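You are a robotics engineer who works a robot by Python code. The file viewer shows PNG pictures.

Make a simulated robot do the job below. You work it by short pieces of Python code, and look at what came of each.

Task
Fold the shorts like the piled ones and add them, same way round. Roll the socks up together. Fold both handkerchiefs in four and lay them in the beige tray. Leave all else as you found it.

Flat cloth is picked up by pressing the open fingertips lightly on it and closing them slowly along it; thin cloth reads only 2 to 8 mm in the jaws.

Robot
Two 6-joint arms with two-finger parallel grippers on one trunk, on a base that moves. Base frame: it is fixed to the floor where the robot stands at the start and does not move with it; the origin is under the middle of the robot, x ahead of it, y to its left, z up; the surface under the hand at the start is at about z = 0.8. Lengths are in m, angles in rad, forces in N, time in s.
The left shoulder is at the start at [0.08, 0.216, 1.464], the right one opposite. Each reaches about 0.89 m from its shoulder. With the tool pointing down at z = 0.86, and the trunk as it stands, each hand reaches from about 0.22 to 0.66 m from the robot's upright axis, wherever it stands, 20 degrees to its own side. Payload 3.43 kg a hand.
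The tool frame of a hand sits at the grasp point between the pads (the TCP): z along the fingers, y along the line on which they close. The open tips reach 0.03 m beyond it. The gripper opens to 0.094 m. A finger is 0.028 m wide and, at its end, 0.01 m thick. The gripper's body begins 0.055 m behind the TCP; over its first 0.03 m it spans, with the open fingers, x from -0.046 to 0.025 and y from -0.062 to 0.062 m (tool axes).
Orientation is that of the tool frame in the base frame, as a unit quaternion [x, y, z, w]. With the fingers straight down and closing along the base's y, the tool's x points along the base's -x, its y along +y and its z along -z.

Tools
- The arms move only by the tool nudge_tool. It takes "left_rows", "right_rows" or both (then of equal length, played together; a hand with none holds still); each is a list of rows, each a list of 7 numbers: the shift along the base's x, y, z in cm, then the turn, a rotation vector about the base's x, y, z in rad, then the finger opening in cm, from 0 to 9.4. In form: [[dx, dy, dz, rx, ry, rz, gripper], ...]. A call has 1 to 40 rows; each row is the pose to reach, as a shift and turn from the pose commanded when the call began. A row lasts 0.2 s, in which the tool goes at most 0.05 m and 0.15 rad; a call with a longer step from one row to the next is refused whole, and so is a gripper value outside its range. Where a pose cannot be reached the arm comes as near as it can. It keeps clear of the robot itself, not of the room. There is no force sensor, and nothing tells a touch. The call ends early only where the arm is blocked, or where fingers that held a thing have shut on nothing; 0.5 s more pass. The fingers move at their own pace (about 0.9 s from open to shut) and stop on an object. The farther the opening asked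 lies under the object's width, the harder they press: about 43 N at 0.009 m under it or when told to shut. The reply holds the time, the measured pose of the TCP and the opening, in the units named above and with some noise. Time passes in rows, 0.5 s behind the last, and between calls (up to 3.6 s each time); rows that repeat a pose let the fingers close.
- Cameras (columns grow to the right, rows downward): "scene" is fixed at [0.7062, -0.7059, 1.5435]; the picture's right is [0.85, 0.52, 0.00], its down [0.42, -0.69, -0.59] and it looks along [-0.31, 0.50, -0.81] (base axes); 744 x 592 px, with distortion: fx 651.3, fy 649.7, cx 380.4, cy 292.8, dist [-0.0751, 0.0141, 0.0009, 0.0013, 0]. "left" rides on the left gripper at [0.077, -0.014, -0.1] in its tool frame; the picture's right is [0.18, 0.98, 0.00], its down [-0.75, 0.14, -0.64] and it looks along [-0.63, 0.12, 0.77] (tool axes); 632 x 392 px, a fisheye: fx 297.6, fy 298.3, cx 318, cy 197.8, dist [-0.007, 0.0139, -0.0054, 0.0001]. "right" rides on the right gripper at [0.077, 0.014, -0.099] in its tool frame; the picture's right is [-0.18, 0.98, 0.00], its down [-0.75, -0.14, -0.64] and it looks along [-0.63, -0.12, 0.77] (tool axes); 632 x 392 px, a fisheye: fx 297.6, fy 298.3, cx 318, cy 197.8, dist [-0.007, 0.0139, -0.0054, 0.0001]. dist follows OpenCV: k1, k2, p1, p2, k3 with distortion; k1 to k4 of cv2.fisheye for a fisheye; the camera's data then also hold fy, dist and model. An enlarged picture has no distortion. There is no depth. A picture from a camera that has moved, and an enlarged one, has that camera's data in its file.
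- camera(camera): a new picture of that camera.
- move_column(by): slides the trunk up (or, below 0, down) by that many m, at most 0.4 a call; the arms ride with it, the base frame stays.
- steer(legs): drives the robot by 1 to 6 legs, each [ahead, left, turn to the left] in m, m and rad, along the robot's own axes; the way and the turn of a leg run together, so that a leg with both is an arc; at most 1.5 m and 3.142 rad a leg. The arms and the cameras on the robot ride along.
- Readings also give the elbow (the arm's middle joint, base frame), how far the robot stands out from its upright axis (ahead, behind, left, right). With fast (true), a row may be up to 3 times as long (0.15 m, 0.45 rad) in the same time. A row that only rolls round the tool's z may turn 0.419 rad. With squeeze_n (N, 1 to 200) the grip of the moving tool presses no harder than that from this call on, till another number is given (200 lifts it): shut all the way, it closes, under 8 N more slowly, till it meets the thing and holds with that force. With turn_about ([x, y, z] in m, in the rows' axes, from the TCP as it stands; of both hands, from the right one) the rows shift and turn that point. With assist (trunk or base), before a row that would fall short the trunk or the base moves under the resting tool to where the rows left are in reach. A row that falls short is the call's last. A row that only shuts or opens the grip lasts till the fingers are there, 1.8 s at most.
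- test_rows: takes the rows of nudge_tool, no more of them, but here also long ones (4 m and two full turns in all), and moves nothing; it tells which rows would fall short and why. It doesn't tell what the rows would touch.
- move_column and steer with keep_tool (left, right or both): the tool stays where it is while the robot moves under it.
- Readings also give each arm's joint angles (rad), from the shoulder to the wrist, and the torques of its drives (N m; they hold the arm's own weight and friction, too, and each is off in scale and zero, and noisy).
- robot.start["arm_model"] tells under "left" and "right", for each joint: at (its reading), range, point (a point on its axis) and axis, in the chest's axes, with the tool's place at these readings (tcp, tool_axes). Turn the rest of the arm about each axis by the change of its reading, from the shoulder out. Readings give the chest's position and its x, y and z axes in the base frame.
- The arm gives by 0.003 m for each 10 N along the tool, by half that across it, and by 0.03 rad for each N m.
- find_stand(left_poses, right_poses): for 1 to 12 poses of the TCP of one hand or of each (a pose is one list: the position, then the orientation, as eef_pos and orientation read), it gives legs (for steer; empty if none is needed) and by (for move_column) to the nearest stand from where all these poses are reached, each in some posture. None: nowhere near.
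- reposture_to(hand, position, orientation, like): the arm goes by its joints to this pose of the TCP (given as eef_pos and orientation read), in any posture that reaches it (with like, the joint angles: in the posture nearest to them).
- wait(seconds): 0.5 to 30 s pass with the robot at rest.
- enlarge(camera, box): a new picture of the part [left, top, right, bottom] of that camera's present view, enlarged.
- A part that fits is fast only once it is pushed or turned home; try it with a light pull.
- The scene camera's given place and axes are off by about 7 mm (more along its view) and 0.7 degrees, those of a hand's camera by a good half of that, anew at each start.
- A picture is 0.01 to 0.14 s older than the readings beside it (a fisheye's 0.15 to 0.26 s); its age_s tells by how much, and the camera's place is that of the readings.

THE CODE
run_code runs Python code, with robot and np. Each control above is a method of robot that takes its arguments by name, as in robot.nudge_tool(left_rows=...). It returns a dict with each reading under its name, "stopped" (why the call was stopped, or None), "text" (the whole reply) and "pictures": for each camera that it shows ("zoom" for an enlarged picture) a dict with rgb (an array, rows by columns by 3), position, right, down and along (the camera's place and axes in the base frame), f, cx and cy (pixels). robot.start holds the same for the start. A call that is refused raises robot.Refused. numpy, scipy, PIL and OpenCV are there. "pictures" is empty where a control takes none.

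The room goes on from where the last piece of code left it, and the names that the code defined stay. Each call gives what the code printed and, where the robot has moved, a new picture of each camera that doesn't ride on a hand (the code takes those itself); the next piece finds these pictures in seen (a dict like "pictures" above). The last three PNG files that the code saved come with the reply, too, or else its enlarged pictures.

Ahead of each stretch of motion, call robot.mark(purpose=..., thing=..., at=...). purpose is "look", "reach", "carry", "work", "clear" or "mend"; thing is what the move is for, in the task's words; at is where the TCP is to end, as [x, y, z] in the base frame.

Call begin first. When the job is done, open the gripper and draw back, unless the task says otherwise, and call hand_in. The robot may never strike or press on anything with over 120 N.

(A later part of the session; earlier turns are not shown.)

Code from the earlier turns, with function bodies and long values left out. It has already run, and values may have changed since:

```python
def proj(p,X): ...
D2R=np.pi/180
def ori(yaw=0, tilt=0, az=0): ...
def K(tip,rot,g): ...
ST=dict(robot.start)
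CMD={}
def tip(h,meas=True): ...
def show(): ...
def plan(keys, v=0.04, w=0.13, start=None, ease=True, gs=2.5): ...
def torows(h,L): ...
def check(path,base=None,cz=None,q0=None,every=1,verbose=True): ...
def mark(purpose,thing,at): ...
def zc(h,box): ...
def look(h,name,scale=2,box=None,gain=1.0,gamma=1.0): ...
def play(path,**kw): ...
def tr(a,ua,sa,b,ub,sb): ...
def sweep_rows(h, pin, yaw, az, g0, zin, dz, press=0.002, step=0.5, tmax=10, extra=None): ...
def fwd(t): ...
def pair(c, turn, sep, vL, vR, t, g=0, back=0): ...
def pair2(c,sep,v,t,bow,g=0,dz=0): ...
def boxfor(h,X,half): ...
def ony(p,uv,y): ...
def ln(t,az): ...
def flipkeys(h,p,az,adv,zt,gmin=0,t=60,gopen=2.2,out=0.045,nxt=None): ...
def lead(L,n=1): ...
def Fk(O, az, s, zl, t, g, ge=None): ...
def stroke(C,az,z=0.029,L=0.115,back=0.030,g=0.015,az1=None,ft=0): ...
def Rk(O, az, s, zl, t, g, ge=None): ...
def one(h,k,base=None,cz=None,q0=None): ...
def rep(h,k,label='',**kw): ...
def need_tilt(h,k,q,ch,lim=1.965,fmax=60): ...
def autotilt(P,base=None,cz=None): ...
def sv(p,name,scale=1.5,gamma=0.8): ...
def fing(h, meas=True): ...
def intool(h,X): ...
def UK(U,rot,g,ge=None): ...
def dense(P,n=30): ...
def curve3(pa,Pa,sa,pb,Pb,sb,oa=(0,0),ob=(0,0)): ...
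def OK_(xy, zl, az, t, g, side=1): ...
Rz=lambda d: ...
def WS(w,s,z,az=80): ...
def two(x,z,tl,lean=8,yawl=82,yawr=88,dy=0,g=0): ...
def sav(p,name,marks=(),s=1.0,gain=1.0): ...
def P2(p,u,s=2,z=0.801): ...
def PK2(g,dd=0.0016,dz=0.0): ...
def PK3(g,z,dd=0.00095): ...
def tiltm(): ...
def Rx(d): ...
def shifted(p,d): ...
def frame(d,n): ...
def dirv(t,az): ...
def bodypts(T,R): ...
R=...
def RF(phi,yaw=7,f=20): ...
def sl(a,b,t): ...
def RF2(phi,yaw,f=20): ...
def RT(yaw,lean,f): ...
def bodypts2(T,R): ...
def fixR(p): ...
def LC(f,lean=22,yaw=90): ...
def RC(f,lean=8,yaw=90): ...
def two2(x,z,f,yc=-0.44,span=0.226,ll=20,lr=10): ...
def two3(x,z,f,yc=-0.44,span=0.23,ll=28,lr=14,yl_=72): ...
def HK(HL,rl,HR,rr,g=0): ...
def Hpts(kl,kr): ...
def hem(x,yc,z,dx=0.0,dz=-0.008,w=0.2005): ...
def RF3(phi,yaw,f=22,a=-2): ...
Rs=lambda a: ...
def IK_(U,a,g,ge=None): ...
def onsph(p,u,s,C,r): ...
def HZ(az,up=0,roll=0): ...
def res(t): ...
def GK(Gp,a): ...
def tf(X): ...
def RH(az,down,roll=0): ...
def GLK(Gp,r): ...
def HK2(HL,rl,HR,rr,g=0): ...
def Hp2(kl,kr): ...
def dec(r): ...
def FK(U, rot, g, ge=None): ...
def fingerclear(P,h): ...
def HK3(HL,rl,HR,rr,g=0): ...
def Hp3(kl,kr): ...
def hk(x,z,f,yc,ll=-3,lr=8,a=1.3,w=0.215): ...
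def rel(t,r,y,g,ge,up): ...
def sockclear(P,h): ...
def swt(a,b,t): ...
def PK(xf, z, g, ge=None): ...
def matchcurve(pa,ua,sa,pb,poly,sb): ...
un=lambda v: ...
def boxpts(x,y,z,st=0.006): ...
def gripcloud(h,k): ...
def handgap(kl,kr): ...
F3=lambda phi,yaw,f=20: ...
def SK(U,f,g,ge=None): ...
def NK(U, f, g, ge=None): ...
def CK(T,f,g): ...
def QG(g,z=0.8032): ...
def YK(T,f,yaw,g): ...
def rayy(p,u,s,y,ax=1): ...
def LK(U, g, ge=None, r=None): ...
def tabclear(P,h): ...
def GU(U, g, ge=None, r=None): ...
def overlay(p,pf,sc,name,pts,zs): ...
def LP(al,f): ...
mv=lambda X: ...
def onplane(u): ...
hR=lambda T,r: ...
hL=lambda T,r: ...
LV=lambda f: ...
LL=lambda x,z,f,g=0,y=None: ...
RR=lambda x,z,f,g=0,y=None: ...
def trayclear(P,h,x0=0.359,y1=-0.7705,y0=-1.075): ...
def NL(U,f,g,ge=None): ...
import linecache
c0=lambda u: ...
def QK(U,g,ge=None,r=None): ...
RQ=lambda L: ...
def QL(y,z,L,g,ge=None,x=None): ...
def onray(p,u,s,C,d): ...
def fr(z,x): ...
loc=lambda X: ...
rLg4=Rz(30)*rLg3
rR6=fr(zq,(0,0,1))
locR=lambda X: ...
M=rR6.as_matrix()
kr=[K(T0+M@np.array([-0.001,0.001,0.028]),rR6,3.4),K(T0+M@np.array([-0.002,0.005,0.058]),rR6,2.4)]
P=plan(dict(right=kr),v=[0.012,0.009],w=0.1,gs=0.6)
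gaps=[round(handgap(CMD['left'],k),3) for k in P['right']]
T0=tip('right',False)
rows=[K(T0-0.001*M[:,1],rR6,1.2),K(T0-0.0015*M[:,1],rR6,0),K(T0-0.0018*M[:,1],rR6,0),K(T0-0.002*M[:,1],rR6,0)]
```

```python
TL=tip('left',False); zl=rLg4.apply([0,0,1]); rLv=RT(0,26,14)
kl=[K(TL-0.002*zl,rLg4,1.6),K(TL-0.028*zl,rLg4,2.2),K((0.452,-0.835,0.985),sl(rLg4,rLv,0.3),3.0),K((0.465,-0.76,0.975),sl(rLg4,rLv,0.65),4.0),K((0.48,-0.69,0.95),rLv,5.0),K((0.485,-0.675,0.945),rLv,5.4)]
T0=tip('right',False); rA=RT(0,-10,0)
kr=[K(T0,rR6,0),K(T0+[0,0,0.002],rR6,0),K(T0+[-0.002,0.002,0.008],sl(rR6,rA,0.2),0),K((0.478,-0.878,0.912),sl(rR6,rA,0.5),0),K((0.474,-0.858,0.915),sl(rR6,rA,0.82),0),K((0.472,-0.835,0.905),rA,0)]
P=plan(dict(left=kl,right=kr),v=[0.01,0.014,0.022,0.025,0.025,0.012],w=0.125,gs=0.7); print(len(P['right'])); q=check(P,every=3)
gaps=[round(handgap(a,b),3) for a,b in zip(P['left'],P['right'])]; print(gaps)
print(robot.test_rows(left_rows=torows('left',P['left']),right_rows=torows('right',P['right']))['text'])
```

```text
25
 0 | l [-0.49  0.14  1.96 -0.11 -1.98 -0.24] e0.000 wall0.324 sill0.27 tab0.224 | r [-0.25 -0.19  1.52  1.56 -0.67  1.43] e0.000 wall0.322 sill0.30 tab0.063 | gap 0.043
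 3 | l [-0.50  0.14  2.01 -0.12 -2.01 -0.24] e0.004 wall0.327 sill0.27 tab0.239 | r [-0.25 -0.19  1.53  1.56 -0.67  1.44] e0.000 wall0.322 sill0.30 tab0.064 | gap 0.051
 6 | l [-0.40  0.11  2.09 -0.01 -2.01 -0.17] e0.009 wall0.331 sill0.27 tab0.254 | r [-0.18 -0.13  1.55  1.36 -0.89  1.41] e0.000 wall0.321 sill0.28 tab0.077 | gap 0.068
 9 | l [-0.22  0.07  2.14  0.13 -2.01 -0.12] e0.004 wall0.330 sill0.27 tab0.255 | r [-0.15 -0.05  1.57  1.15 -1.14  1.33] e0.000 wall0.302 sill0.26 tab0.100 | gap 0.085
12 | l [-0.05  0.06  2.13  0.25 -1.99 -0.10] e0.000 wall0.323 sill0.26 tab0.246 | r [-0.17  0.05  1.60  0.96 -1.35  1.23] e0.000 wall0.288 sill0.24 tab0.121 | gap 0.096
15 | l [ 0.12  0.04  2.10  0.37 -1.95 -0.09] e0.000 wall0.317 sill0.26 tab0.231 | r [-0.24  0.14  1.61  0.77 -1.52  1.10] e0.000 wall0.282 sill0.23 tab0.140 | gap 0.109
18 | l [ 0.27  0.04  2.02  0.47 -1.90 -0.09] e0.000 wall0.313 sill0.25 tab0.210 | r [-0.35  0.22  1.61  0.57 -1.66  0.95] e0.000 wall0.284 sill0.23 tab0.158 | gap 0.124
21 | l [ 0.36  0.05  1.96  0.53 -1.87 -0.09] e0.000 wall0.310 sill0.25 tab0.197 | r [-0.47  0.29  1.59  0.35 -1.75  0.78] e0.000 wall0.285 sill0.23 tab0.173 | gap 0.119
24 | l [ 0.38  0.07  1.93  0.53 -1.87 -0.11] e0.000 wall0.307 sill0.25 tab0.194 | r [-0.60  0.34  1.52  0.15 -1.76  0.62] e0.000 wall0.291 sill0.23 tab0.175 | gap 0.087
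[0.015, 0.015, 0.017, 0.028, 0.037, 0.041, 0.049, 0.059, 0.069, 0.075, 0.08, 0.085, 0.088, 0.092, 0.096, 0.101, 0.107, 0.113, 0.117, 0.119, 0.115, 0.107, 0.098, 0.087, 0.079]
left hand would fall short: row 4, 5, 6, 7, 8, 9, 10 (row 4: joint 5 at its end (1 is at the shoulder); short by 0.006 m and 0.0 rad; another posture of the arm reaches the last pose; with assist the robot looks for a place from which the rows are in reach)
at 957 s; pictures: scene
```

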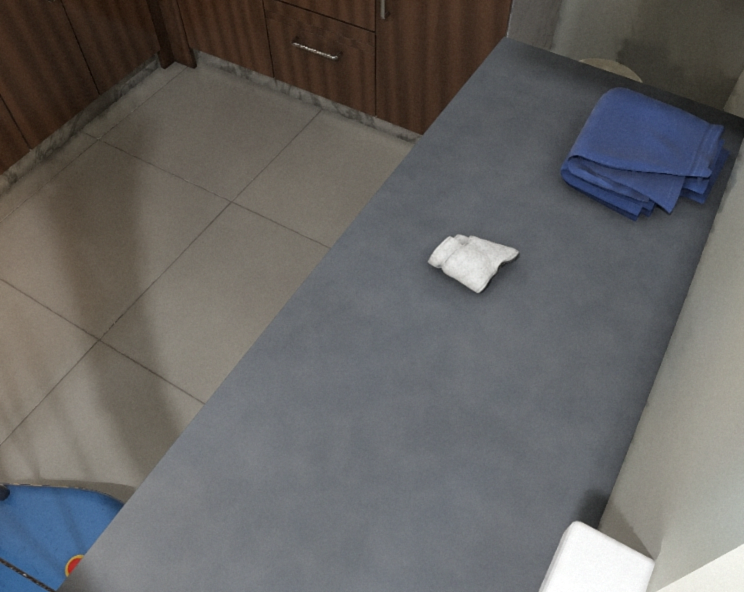

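```python
kl=[K(TL-0.002*zl,fwd(1)*rLg4,1.6),K(TL-0.028*zl,fwd(6)*rLg4,2.2),K((0.452,-0.835,0.982),fwd(6)*sl(rLg4,rLv,0.3),3.0),K((0.465,-0.76,0.972),fwd(3)*sl(rLg4,rLv,0.65),4.0),K((0.48,-0.69,0.95),rLv,5.0),K((0.485,-0.675,0.945),rLv,5.4)]
P=plan(dict(left=kl,right=kr),v=[0.01,0.014,0.022,0.025,0.025,0.012],w=0.125,gs=0.7); print(len(P['right']))
gaps=[round(handgap(a,b),3) for a,b in zip(P['left'],P['right'])]; print(gaps)
if min(gaps)>0.011:
    mark('work','purple handkerchief',kr[-1][0])
    print(play(P)); show()
    pl=look('left','b.png',2,gain=0.95); pr=fixR(look('right','c.png',2)); plz=look('left','a.png',1.5,[170,0,400,200],gamma=0.9)
```

```text
25
[0.015, 0.015, 0.016, 0.027, 0.035, 0.037, 0.044, 0.055, 0.065, 0.073, 0.079, 0.084, 0.086, 0.09, 0.095, 0.101, 0.107, 0.112, 0.117, 0.119, 0.115, 0.107, 0.098, 0.087, 0.079]
True
left tip [ 0.486  -0.6753  0.9449] err mm [ 1.  -0.3 -0.1] rot 0.003 open 0.0539 q [0.382, 0.066, 0.0, 1.936, 0.532, -1.869, -0.113] tau [-1.45, 9.46, 1.24, 8.52, 0.58, 0.21, 0.15]
right tip [ 0.4727 -0.834   0.9051] err mm [0.7 1.  0.1] rot 0.003 open 0.0061 q [-0.607, 0.342, 0.0, 1.518, 0.147, -1.761, 0.623] tau [0.59, 12.05, -0.26, 4.89, 0.26, 0.32, -0.13]
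t 962.2 base [0.0033, -0.9192, -0.014] chest [0.0043, -0.9202, 1.4099]
at 963 s; pictures: scene, b.png, c.png, a.png
```

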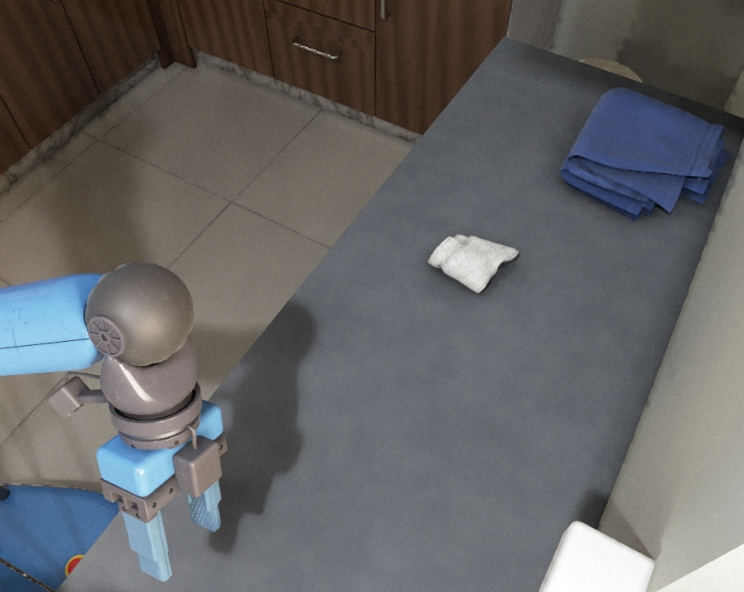

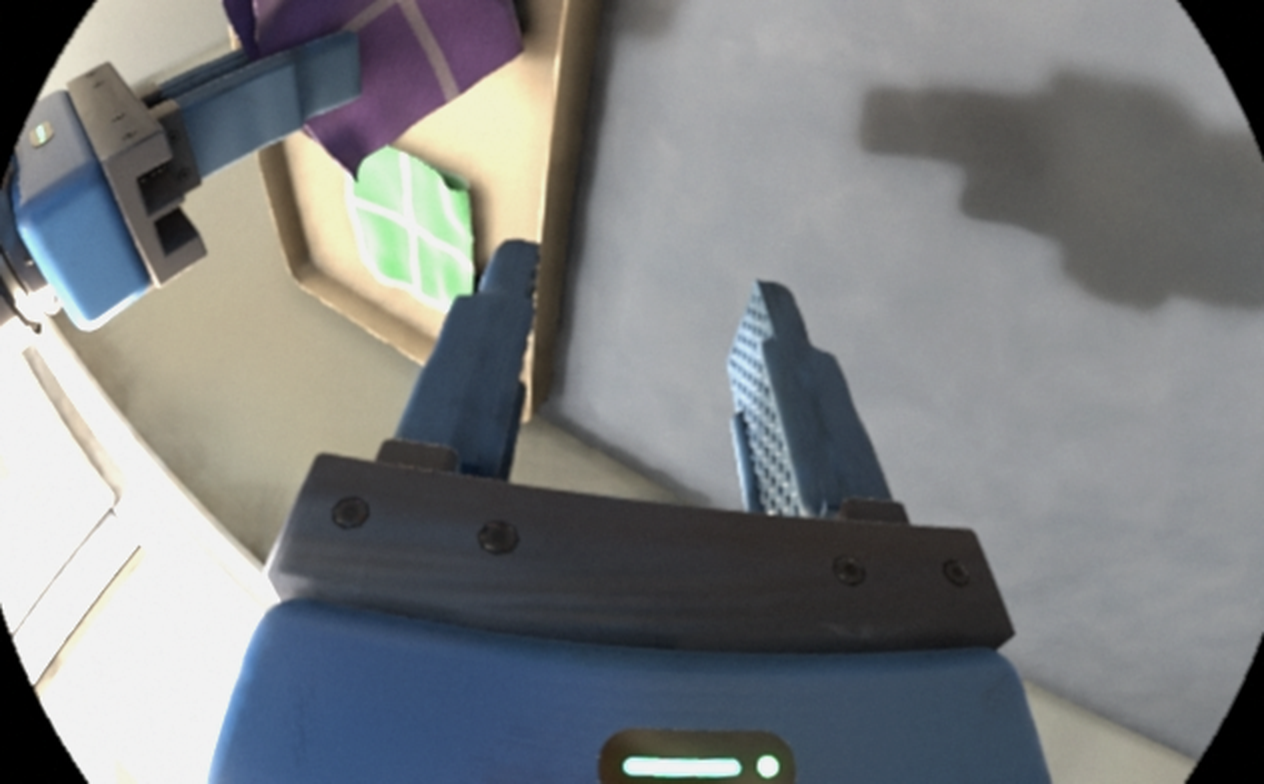

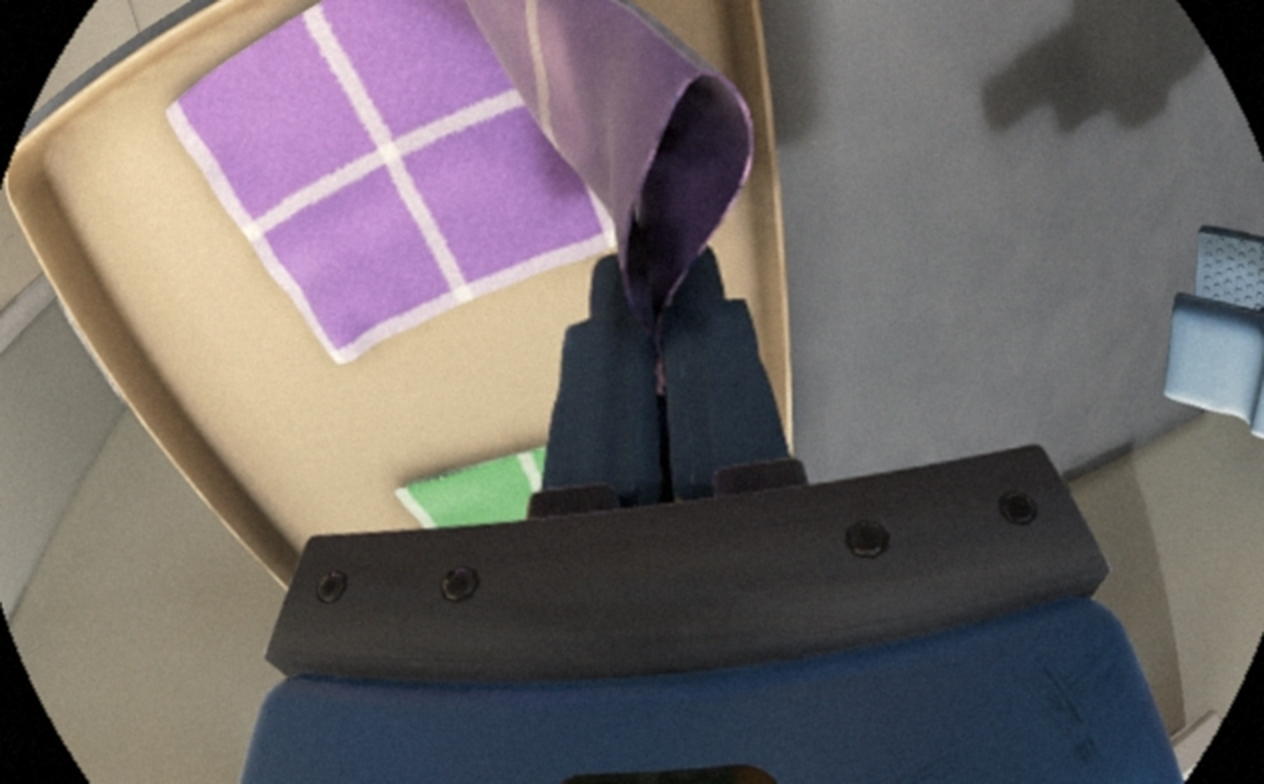

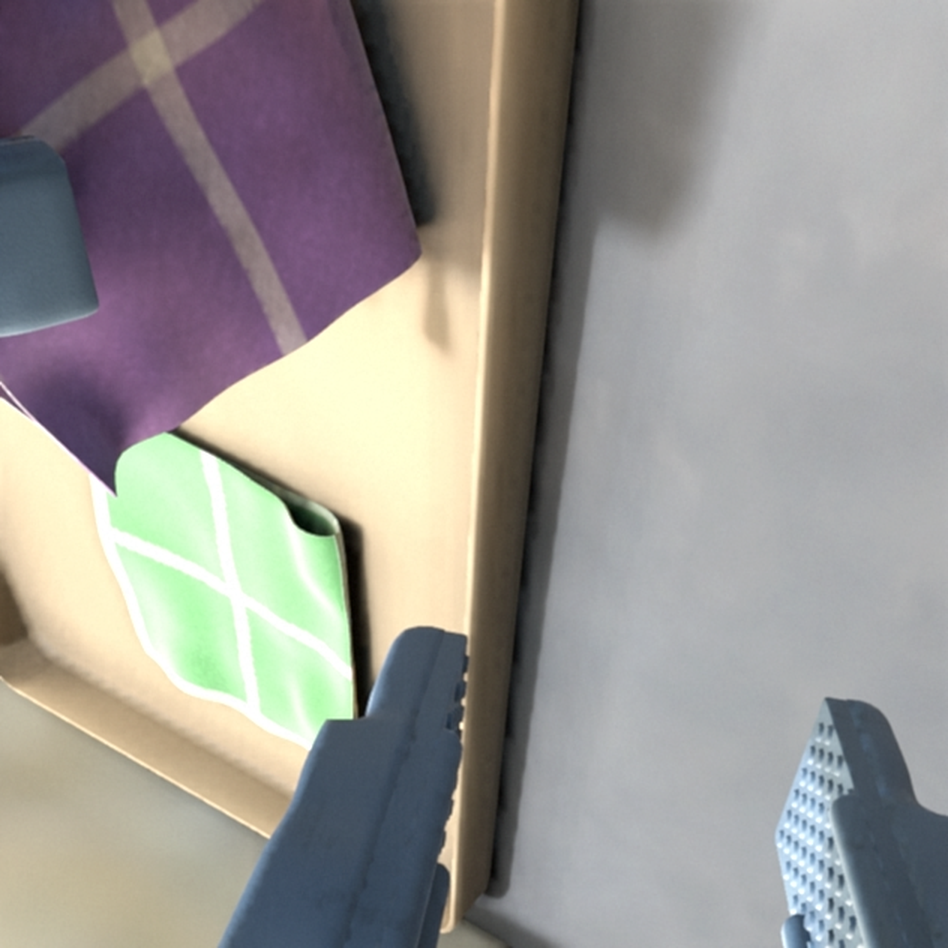

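```python
B={n:P2(pr,u,2,z) for n,u,z in (('near',(166,108),0.808),('mid',(248,237),0.806),('far',(340,363),0.806),('cross',(390,155),0.806),('qnear',(312,6),0.809),('qfar',(463,300),0.806),('stripe',(520,97),0.807),('cfar',(610,246),0.807))}
for n in B: print(n,np.round(B[n],4))
ang=lambda a,b: np.degrees(np.arctan2(-(B[b][0]-B[a][0]),B[b][1]-B[a][1]))
print('angles: stripe',ang('mid','stripe'),'far hem',ang('far','cfar'),'tube',ang('near','qnear'),'end',np.degrees(np.arctan2(B['far'][1]-B['near'][1],B['far'][0]-B['near'][0])))
print('near rim',P2(pr,(170,18),2,0.835),P2(pr,(60,105),2,0.835),'right rim',P2(pr,(60,305),2,0.835),P2(pr,(200,495),2,0.835),'left rim',P2(pr,(765,100),2,0.835))
print('green',P2(pr,(397,490),2,0.808))
prz=fixR(look('right','a.png',1.5,[70,0,330,200],gamma=0.9))
rr=R.from_quat(ST['right_orientation']); Tr=tip('right')
print('tube corner',[locR(x) for x in onray(pr,(705,73),2,Tr+rr.apply([0,0,-0.034]),0.061)])
X=rayy(plz,(116,494),1.5,-0.845); print('far corner',X,locR(X))
```

```text
near [ 0.3804 -0.9949  0.808 ]
mid [ 0.4465 -0.9847  0.806 ]
far [ 0.5185 -0.9723  0.806 ]
cross [ 0.4366 -0.9126  0.806 ]
qnear [ 0.3706 -0.9219  0.809 ]
qfar [ 0.5065 -0.9052  0.806 ]
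stripe [ 0.4299 -0.8586  0.807 ]
cfar [ 0.4997 -0.8387  0.807 ]
angles: stripe 7.508331789788009 far hem 7.9800426531002016 tube 7.654047489789294 end 9.311274895057666
near rim [ 0.3535 -0.9634  0.835 ] [ 0.3569 -1.0235  0.835 ] right rim [ 0.4282 -1.0766  0.835 ] [ 0.549  -1.0738  0.835 ] left rim [ 0.444  -0.7758  0.835 ]
green [ 0.6021 -0.981   0.808 ]
tube corner [array([ 0.0593,  0.0166, -0.0251]), array([ 0.0593,  0.0166, -0.0251])]
far corner [ 0.5446 -0.845   0.8948] [-0.0719 -0.0128  0.0083]
at 963 s; pictures: a.png
```

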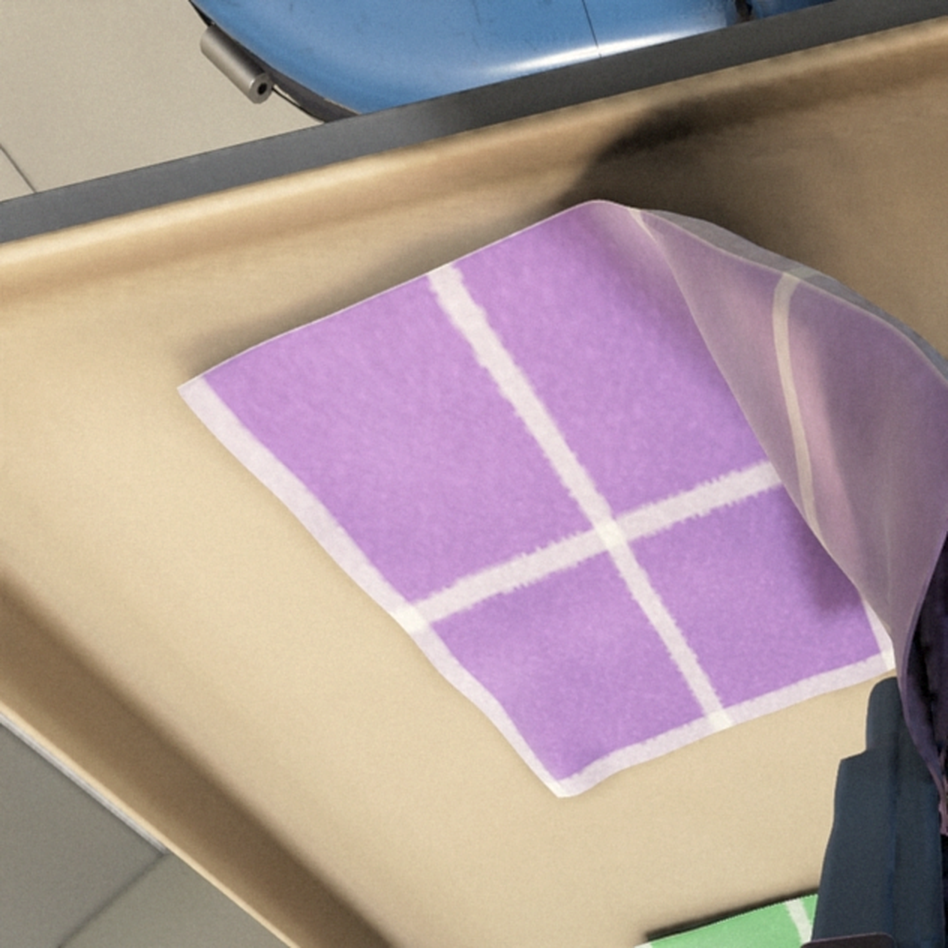

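```python
rB=RT(-6,-14,0)
kr=[K((0.492,-0.80,0.899),RT(-4,-12,0),0),K((0.510,-0.772,0.892),rB,0)]
TLv=tip('left',False)
kl=[K(TLv+[0,0.015,0],rLv,5.4),K(TLv+[0,0.03,0],rLv,5.4)]
P=plan(dict(right=kr),v=0.011,w=0.1); gaps=[round(handgap(CMD['left'],k),3) for k in P['right']]; print(gaps)
if min(gaps)<0.025:
    P=plan(dict(left=kl,right=kr),v=0.011,w=0.1); gaps=[round(handgap(a,b),3) for a,b in zip(P['left'],P['right'])]; print(gaps)
q=check(P,every=4)
if min(gaps)>0.025:
    mark('work','purple handkerchief',kr[-1][0])
    print(play(P)); show()
    pl=look('left','b.png',2,gain=0.95); pr=fixR(look('right','c.png',2)); prz=fixR(look('right','a.png',1.5,[70,0,330,200],gamma=0.9))
```

```text
[0.075, 0.066, 0.058, 0.049, 0.041, 0.033, 0.026, 0.021]
[0.077, 0.072, 0.067, 0.062, 0.058, 0.055, 0.052, 0.051]
 0 | l [ 0.38  0.07  1.93  0.53 -1.87 -0.12] e0.000 wall0.307 sill0.25 tab0.194 | r [-0.60  0.35  1.50  0.15 -1.75  0.63] e0.000 wall0.288 sill0.23 tab0.174 | gap 0.084
 4 | l [ 0.42  0.09  1.91  0.54 -1.89 -0.15] e0.000 wall0.307 sill0.25 tab0.194 | r [-0.63  0.43  1.35  0.17 -1.64  0.72] e0.000 wall0.269 sill0.21 tab0.166 | gap 0.068
 7 | l [ 0.45  0.10  1.89  0.54 -1.90 -0.18] e0.000 wall0.307 sill0.25 tab0.194 | r [-0.64  0.49  1.23  0.18 -1.56  0.74] e0.000 wall0.256 sill0.20 tab0.158 | gap 0.063
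True
left tip [ 0.4861 -0.6445  0.9447] err mm [ 1.1  0.5 -0.3] rot 0.003 open 0.0539 q [0.457, 0.098, 0.0, 1.897, 0.543, -1.899, -0.18] tau [-1.16, 10.14, 1.14, 8.41, 0.53, 0.16, 0.14]
right tip [ 0.5103 -0.7714  0.8915] err mm [ 0.3  0.6 -0.5] rot 0.007 open 0.0061 q [-0.649, 0.497, 0.0, 1.223, 0.176, -1.559, 0.744] tau [0.05, 15.56, -0.1, 4.72, 0.23, 0.48, -0.17]
t 965.0 base [0.0033, -0.9191, -0.014] chest [0.0044, -0.9199, 1.4099]
at 967 s; pictures: scene, b.png, c.png, a.png
```

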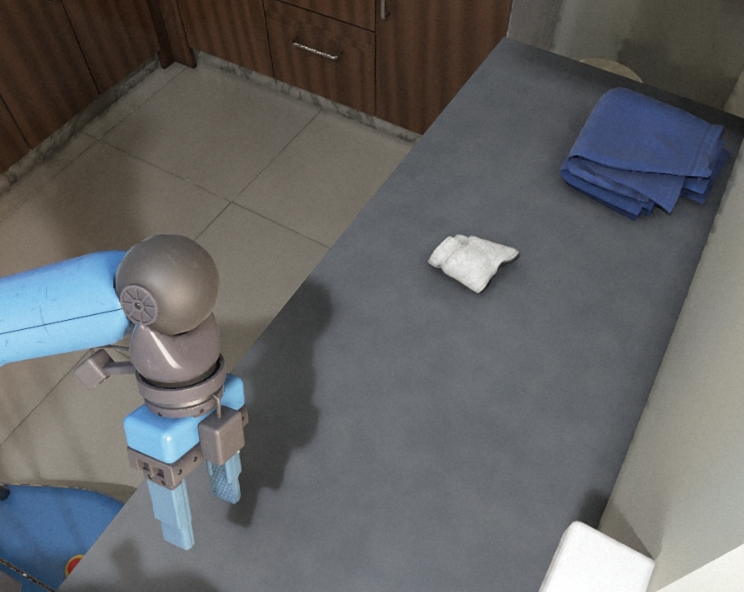

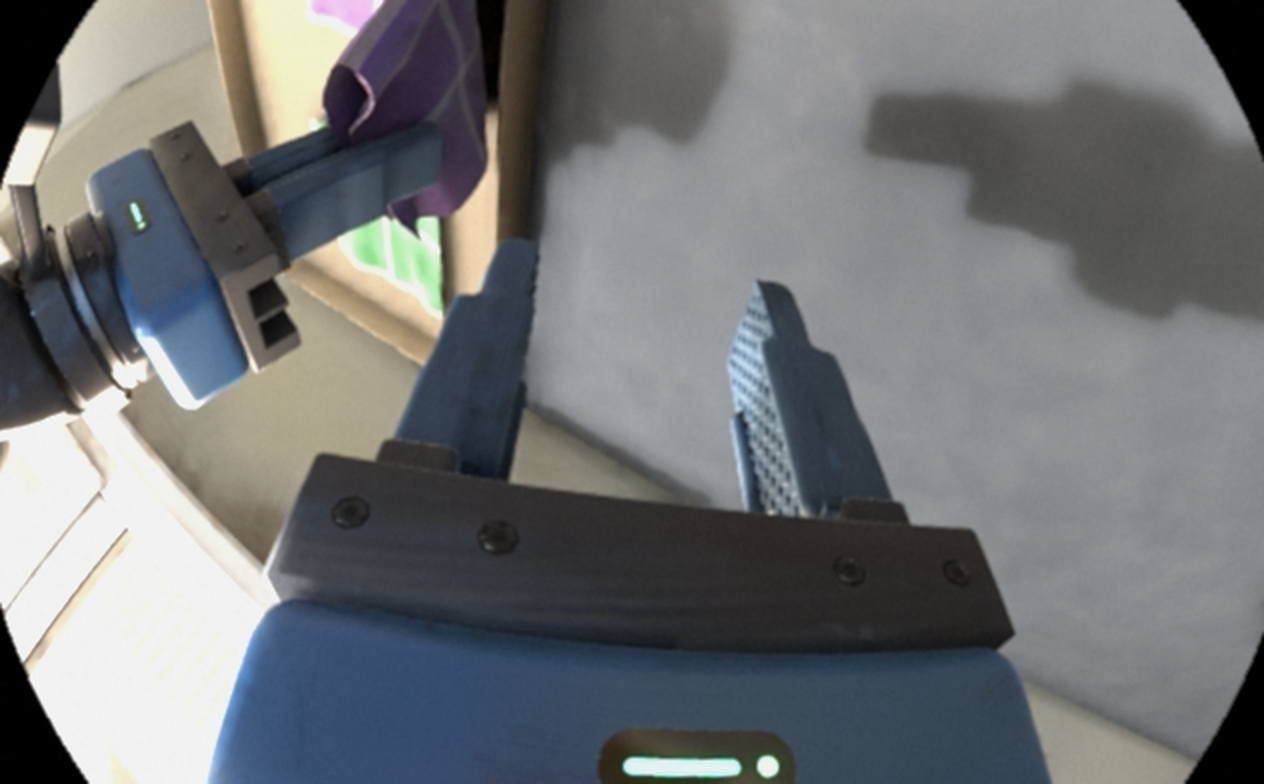

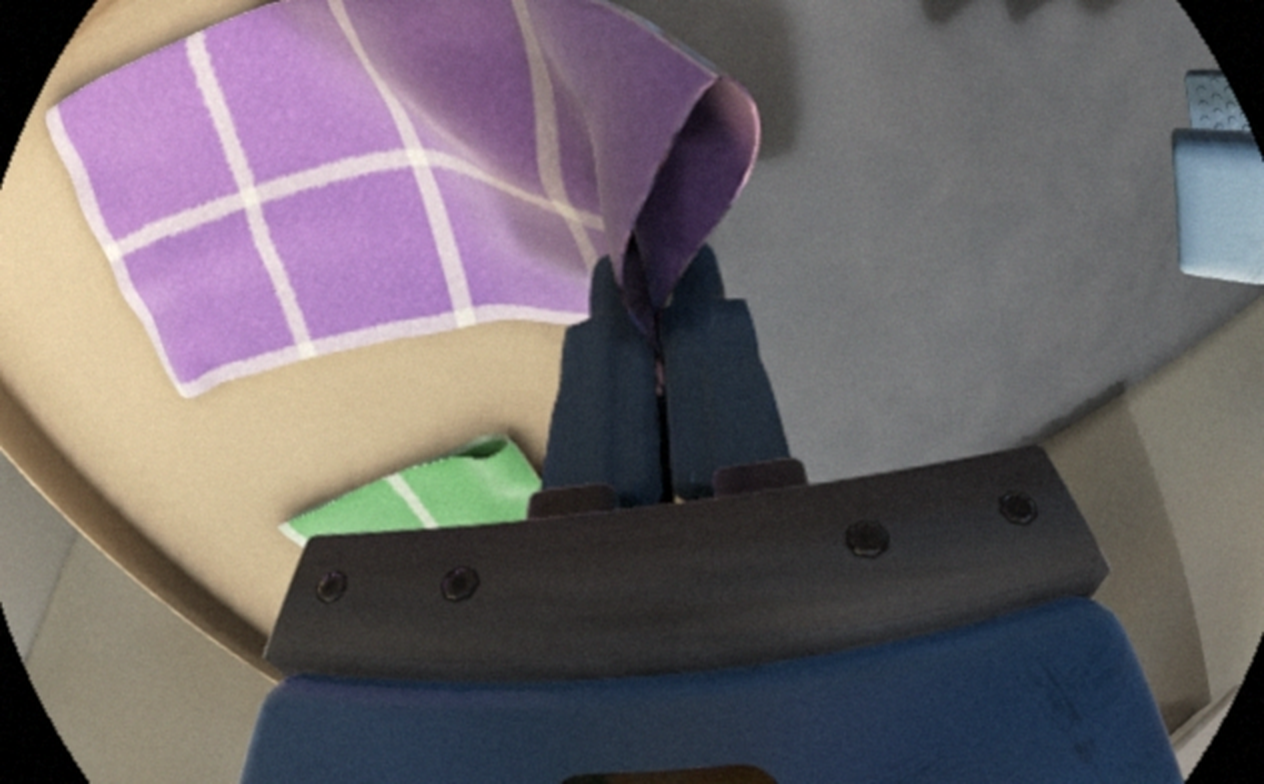

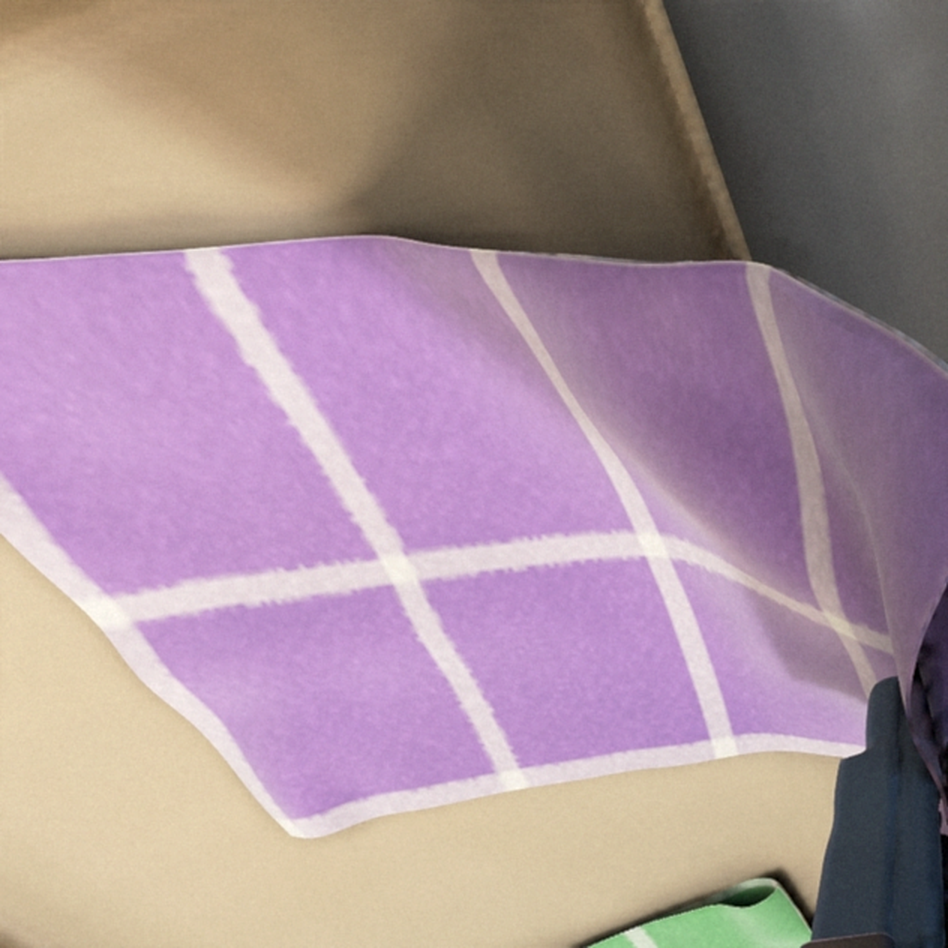

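```python
B={n:P2(pr,u,2,z) for n,u,z in (('near',(45,114),0.808),('mid',(110,255),0.806),('far',(186,397),0.806),('cross',(251,197),0.806),('qnear',(196,33),0.809),('qfar',(306,356),0.806),('stripe',(360,162),0.807),('cfar',(465,325),0.807))}
for n in B: print(n,np.round(B[n],4))
print('angles: stripe',ang('mid','stripe'),'far hem',ang('far','cfar'),'tube',ang('near','qnear'),'end',np.degrees(np.arctan2(B['far'][1]-B['near'][1],B['far'][0]-B['near'][0])))
print('green',P2(pr,(280,526),2,0.808))
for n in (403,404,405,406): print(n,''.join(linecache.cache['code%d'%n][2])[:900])
```

```text
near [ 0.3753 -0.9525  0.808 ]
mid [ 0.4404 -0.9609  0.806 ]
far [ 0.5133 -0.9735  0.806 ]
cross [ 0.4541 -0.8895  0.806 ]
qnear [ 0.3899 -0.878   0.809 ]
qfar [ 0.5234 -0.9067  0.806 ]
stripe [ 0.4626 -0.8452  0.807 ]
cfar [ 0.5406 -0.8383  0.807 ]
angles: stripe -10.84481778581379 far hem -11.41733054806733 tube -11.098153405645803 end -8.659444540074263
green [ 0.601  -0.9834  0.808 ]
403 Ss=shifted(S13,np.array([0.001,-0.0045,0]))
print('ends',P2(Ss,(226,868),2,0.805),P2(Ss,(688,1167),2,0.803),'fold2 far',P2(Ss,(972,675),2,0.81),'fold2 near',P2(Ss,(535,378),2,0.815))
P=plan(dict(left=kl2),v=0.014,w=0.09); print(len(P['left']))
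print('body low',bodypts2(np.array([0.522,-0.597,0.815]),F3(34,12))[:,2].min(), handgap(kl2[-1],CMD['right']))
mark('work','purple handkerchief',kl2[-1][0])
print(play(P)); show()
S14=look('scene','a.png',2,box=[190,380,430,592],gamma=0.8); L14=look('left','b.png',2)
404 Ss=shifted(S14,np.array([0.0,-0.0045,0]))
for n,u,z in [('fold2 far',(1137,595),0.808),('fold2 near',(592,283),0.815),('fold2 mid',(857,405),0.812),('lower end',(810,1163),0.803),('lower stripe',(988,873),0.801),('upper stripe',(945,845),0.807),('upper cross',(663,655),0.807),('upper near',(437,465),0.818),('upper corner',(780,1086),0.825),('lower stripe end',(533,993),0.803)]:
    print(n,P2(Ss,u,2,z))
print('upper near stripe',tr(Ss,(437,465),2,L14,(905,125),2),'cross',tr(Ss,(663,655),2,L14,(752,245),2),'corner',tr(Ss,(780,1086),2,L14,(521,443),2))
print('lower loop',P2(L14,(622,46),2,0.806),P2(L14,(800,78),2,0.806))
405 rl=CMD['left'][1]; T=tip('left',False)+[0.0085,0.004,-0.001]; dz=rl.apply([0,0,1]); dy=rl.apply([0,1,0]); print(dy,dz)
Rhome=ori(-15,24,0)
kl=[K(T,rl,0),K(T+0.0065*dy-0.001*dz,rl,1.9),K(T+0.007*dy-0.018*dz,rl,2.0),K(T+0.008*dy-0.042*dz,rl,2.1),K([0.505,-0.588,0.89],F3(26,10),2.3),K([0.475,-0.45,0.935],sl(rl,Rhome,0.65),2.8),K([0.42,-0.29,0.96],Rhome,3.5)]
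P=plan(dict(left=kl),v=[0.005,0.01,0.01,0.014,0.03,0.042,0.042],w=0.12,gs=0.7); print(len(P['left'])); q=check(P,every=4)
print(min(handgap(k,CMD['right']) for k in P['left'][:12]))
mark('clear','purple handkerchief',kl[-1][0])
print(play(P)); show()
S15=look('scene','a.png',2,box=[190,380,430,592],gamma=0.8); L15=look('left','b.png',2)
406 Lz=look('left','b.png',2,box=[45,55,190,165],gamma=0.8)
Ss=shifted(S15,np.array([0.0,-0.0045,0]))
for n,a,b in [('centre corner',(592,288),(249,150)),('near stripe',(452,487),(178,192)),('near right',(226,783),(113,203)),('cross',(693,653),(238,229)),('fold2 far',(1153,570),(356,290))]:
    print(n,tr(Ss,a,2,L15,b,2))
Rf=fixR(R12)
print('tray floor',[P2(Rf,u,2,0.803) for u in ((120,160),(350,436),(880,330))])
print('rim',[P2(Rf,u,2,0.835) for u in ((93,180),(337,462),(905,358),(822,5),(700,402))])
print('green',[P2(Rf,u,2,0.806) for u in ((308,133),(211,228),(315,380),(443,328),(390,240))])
at 967 s; pictures: none, as the robot has not moved
```

```python
aa=np.array([np.sin(11*D2R),np.cos(11*D2R),0]); bb=np.array([aa[1],-aa[0],0]); Cc=B['mid']+0.138*aa; Cc[2]=0
FR=lambda L,tw,f=8: Rz(-11)*Rx(L)*fwd(f)*ori(tw,0,0)
FK2=lambda s,z,L,tw,g=0,o=0.008: K(Cc+s*aa+o*bb+[0,0,z],FR(L,tw),g)
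kr=[FK2(0.028,0.897,12,3),FK2(0.0,0.899,14,6),FK2(-0.048,0.888,27,12),FK2(-0.080,0.856,36,12)]
rLw=RT(0,22,0)
kl=[K((0.487,-0.652,0.944),rLv,5.6),K((0.489,-0.675,0.94),sl(rLv,rLw,0.15),5.8),K((0.492,-0.735,0.925),sl(rLv,rLw,0.6),6.4),K((0.492,-0.785,0.905),rLw,7.0)]
P=plan(dict(left=kl,right=kr),v=0.018,w=0.11); gaps=[round(handgap(a,b),3) for a,b in zip(P['left'],P['right'])]; print(len(gaps),gaps); q=check(P,every=3)
kend=FK2(-0.103,0.819,42,4); print(trayclear(dict(right=[kend]),'right',x0=0.354,y1=-0.774))
if min(gaps)>0.03:
    mark('work','purple handkerchief',kr[-1][0])
    print(play(P)); show()
    pl=look('left','b.png',2,gain=0.95); pr=fixR(look('right','c.png',2)); plz=look('left','a.png',1.5,[190,0,410,190],gamma=1.1)
```

```text
12 [0.052, 0.056, 0.063, 0.071, 0.075, 0.08, 0.083, 0.084, 0.084, 0.083, 0.08, 0.078]
 0 | l [ 0.45  0.10  1.89  0.54 -1.90 -0.18] e0.000 wall0.306 sill0.25 tab0.194 | r [-0.66  0.45  1.31  0.15 -1.57  0.77] e0.000 wall0.269 sill0.21 tab0.160 | gap 0.063
 3 | l [ 0.39  0.10  1.89  0.52 -1.89 -0.14] e0.000 wall0.301 sill0.24 tab0.192 | r [-0.67  0.27  1.59  0.04 -1.59  0.79] e0.000 wall0.308 sill0.25 tab0.165 | gap 0.081
 6 | l [ 0.25  0.11  1.86  0.47 -1.89 -0.03] e0.000 wall0.288 sill0.23 tab0.184 | r [-0.54  0.11  1.75  0.19 -1.49  0.60] e0.000 wall0.319 sill0.26 tab0.151 | gap 0.095
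 9 | l [ 0.10  0.14  1.79  0.42 -1.88  0.06] e0.000 wall0.276 sill0.22 tab0.171 | r [-0.40 -0.01  1.78  0.38 -1.34  0.40] e0.000 wall0.329 sill0.28 tab0.119 | gap 0.093
11 | l [ 0.03  0.16  1.74  0.40 -1.87  0.11] e0.000 wall0.271 sill0.21 tab0.162 | r [-0.32 -0.05  1.73  0.49 -1.25  0.28] e0.000 wall0.333 sill0.29 tab0.093 | gap 0.090
[5.3]
True
left tip [ 0.4928 -0.7846  0.9044] err mm [ 0.8  0.4 -0.6] rot 0.006 open 0.0688 q [0.037, 0.157, 0.0, 1.735, 0.4, -1.88, 0.106] tau [-1.55, 12.17, 1.1, 8.72, 0.56, 0.01, 0.16]
right tip [ 0.4599 -0.9051  0.8557] err mm [ 0.5  0.4 -0.3] rot 0.004 open 0.0061 q [-0.33, -0.054, 0.0, 1.735, 0.483, -1.25, 0.284] tau [-0.35, 6.64, -0.07, 5.42, 0.57, 0.76, -0.12]
t 969.8 base [0.0033, -0.9191, -0.014] chest [0.0043, -0.9198, 1.4099]
at 972 s; pictures: scene, b.png, c.png, a.png
```

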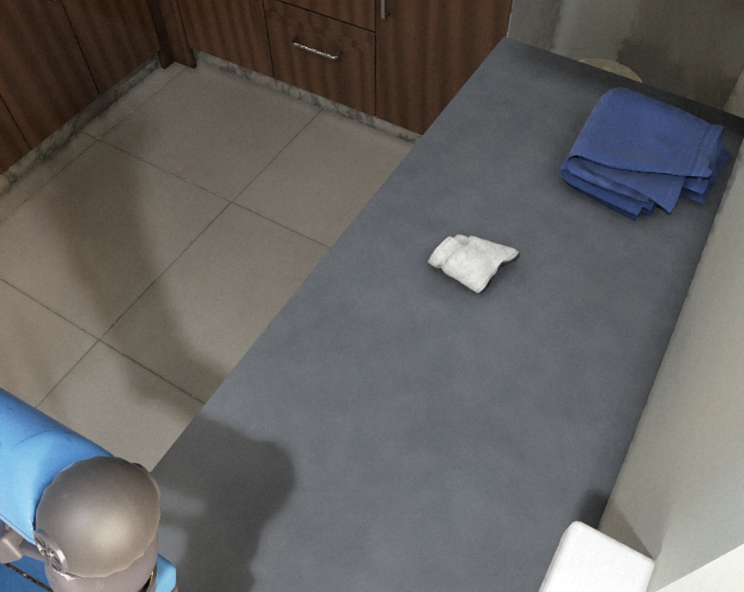

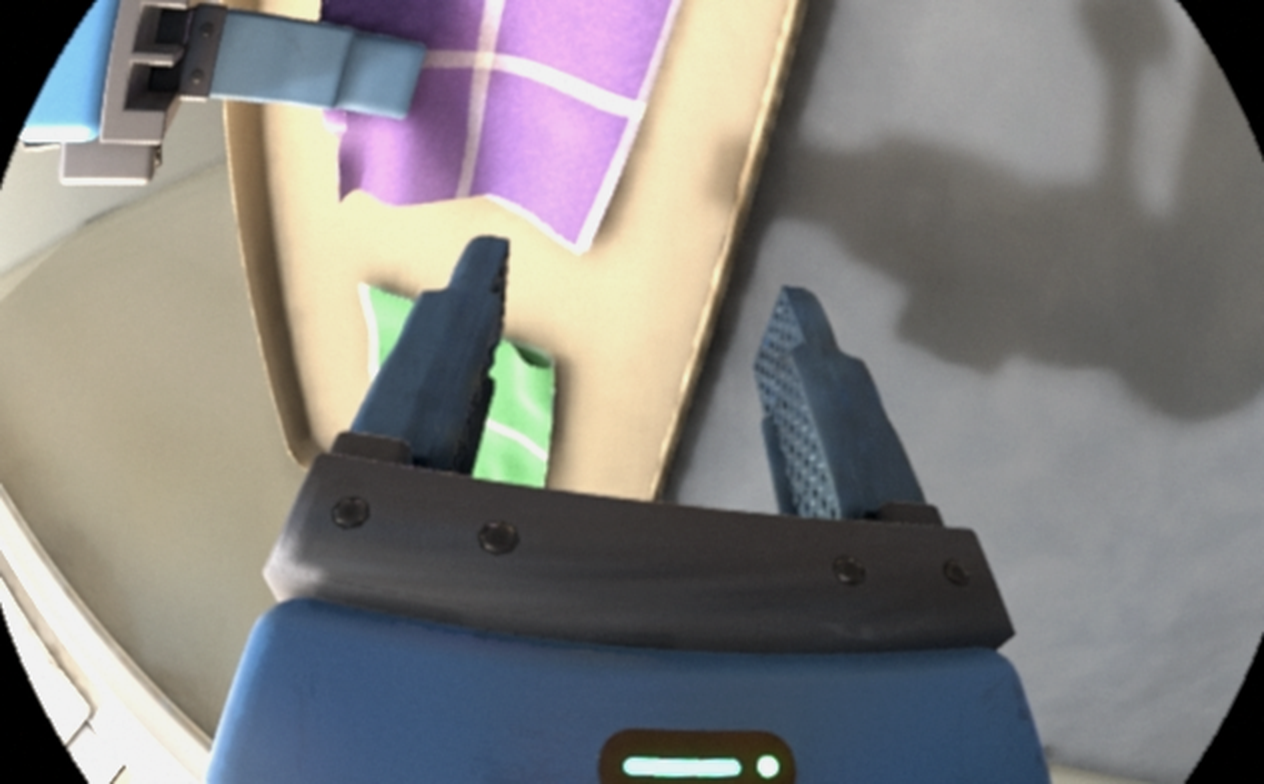

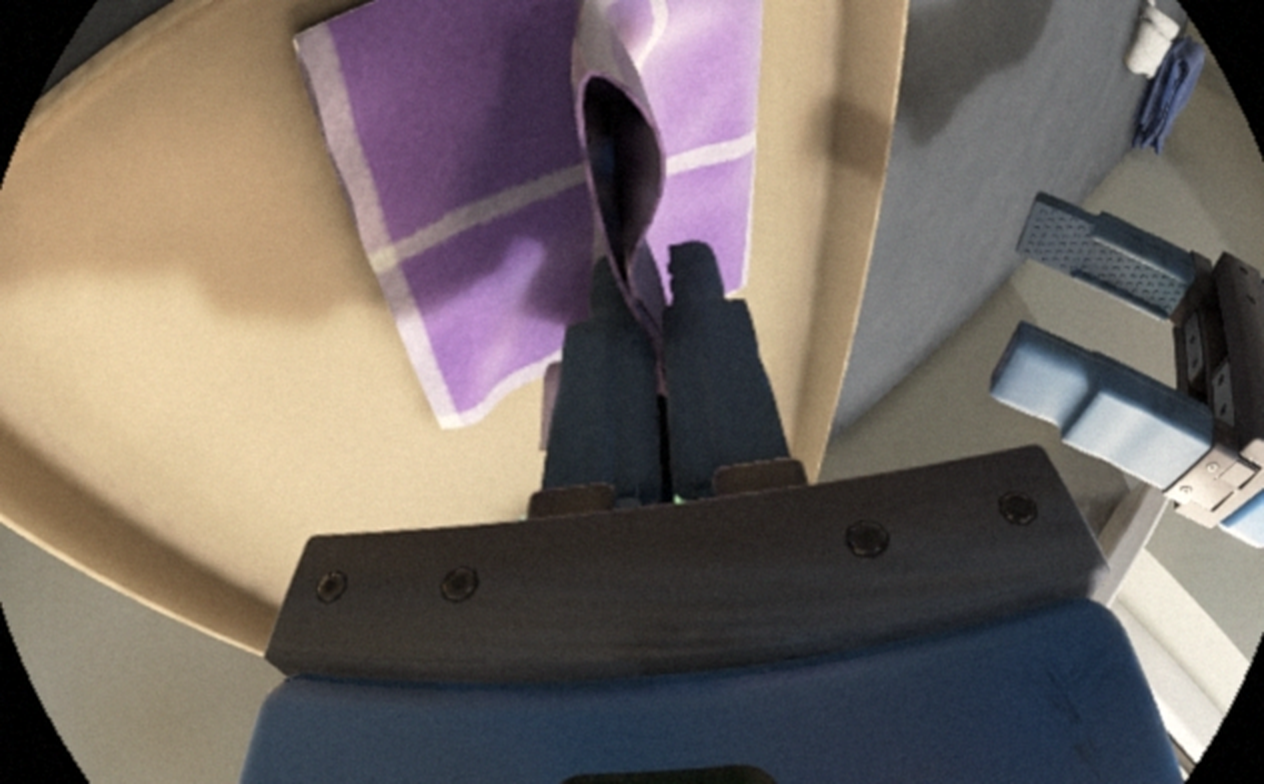

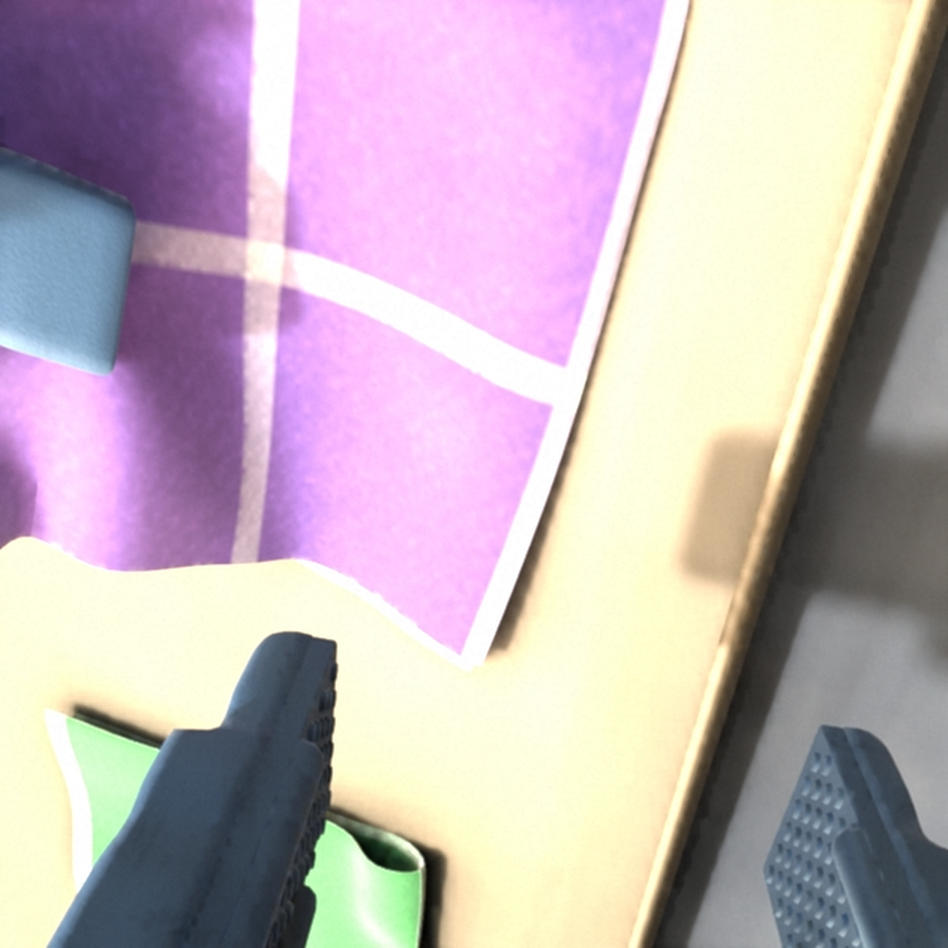

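```python
B2={n:P2(pr,u,2,z) for n,u,z in (('near',(293,40),0.808),('mid',(371,265),0.806),('far',(440,429),0.806))}
for n in B2: print(n,np.round(B2[n],4))
print('fold mid',P2(pl,(645,112),2,0.812),'fold far',P2(pl,(586,252),2,0.81),tr(pr,(756,143),2,pl,(645,112),2))
print('far corner',tr(pr,(541,450),2,pl,(341,202),2))
prz=fixR(look('right','a.png',1.5,[230,150,330,250],gamma=0.7)); plz=look('left','b.png',1.5,[140,30,240,130],gamma=1.0)
```

```text
near [ 0.378 -0.954  0.808]
mid [ 0.4425 -0.9612  0.806 ]
far [ 0.5156 -0.9704  0.806 ]
fold mid [ 0.4651 -0.8235  0.812 ] fold far [ 0.5329 -0.8383  0.81  ] (array([ 0.4664, -0.8245,  0.8106]), np.float64(0.0011))
far corner (array([ 0.5222, -0.9482,  0.8414]), np.float64(0.0074))
at 975 s; pictures: a.png, b.png
```

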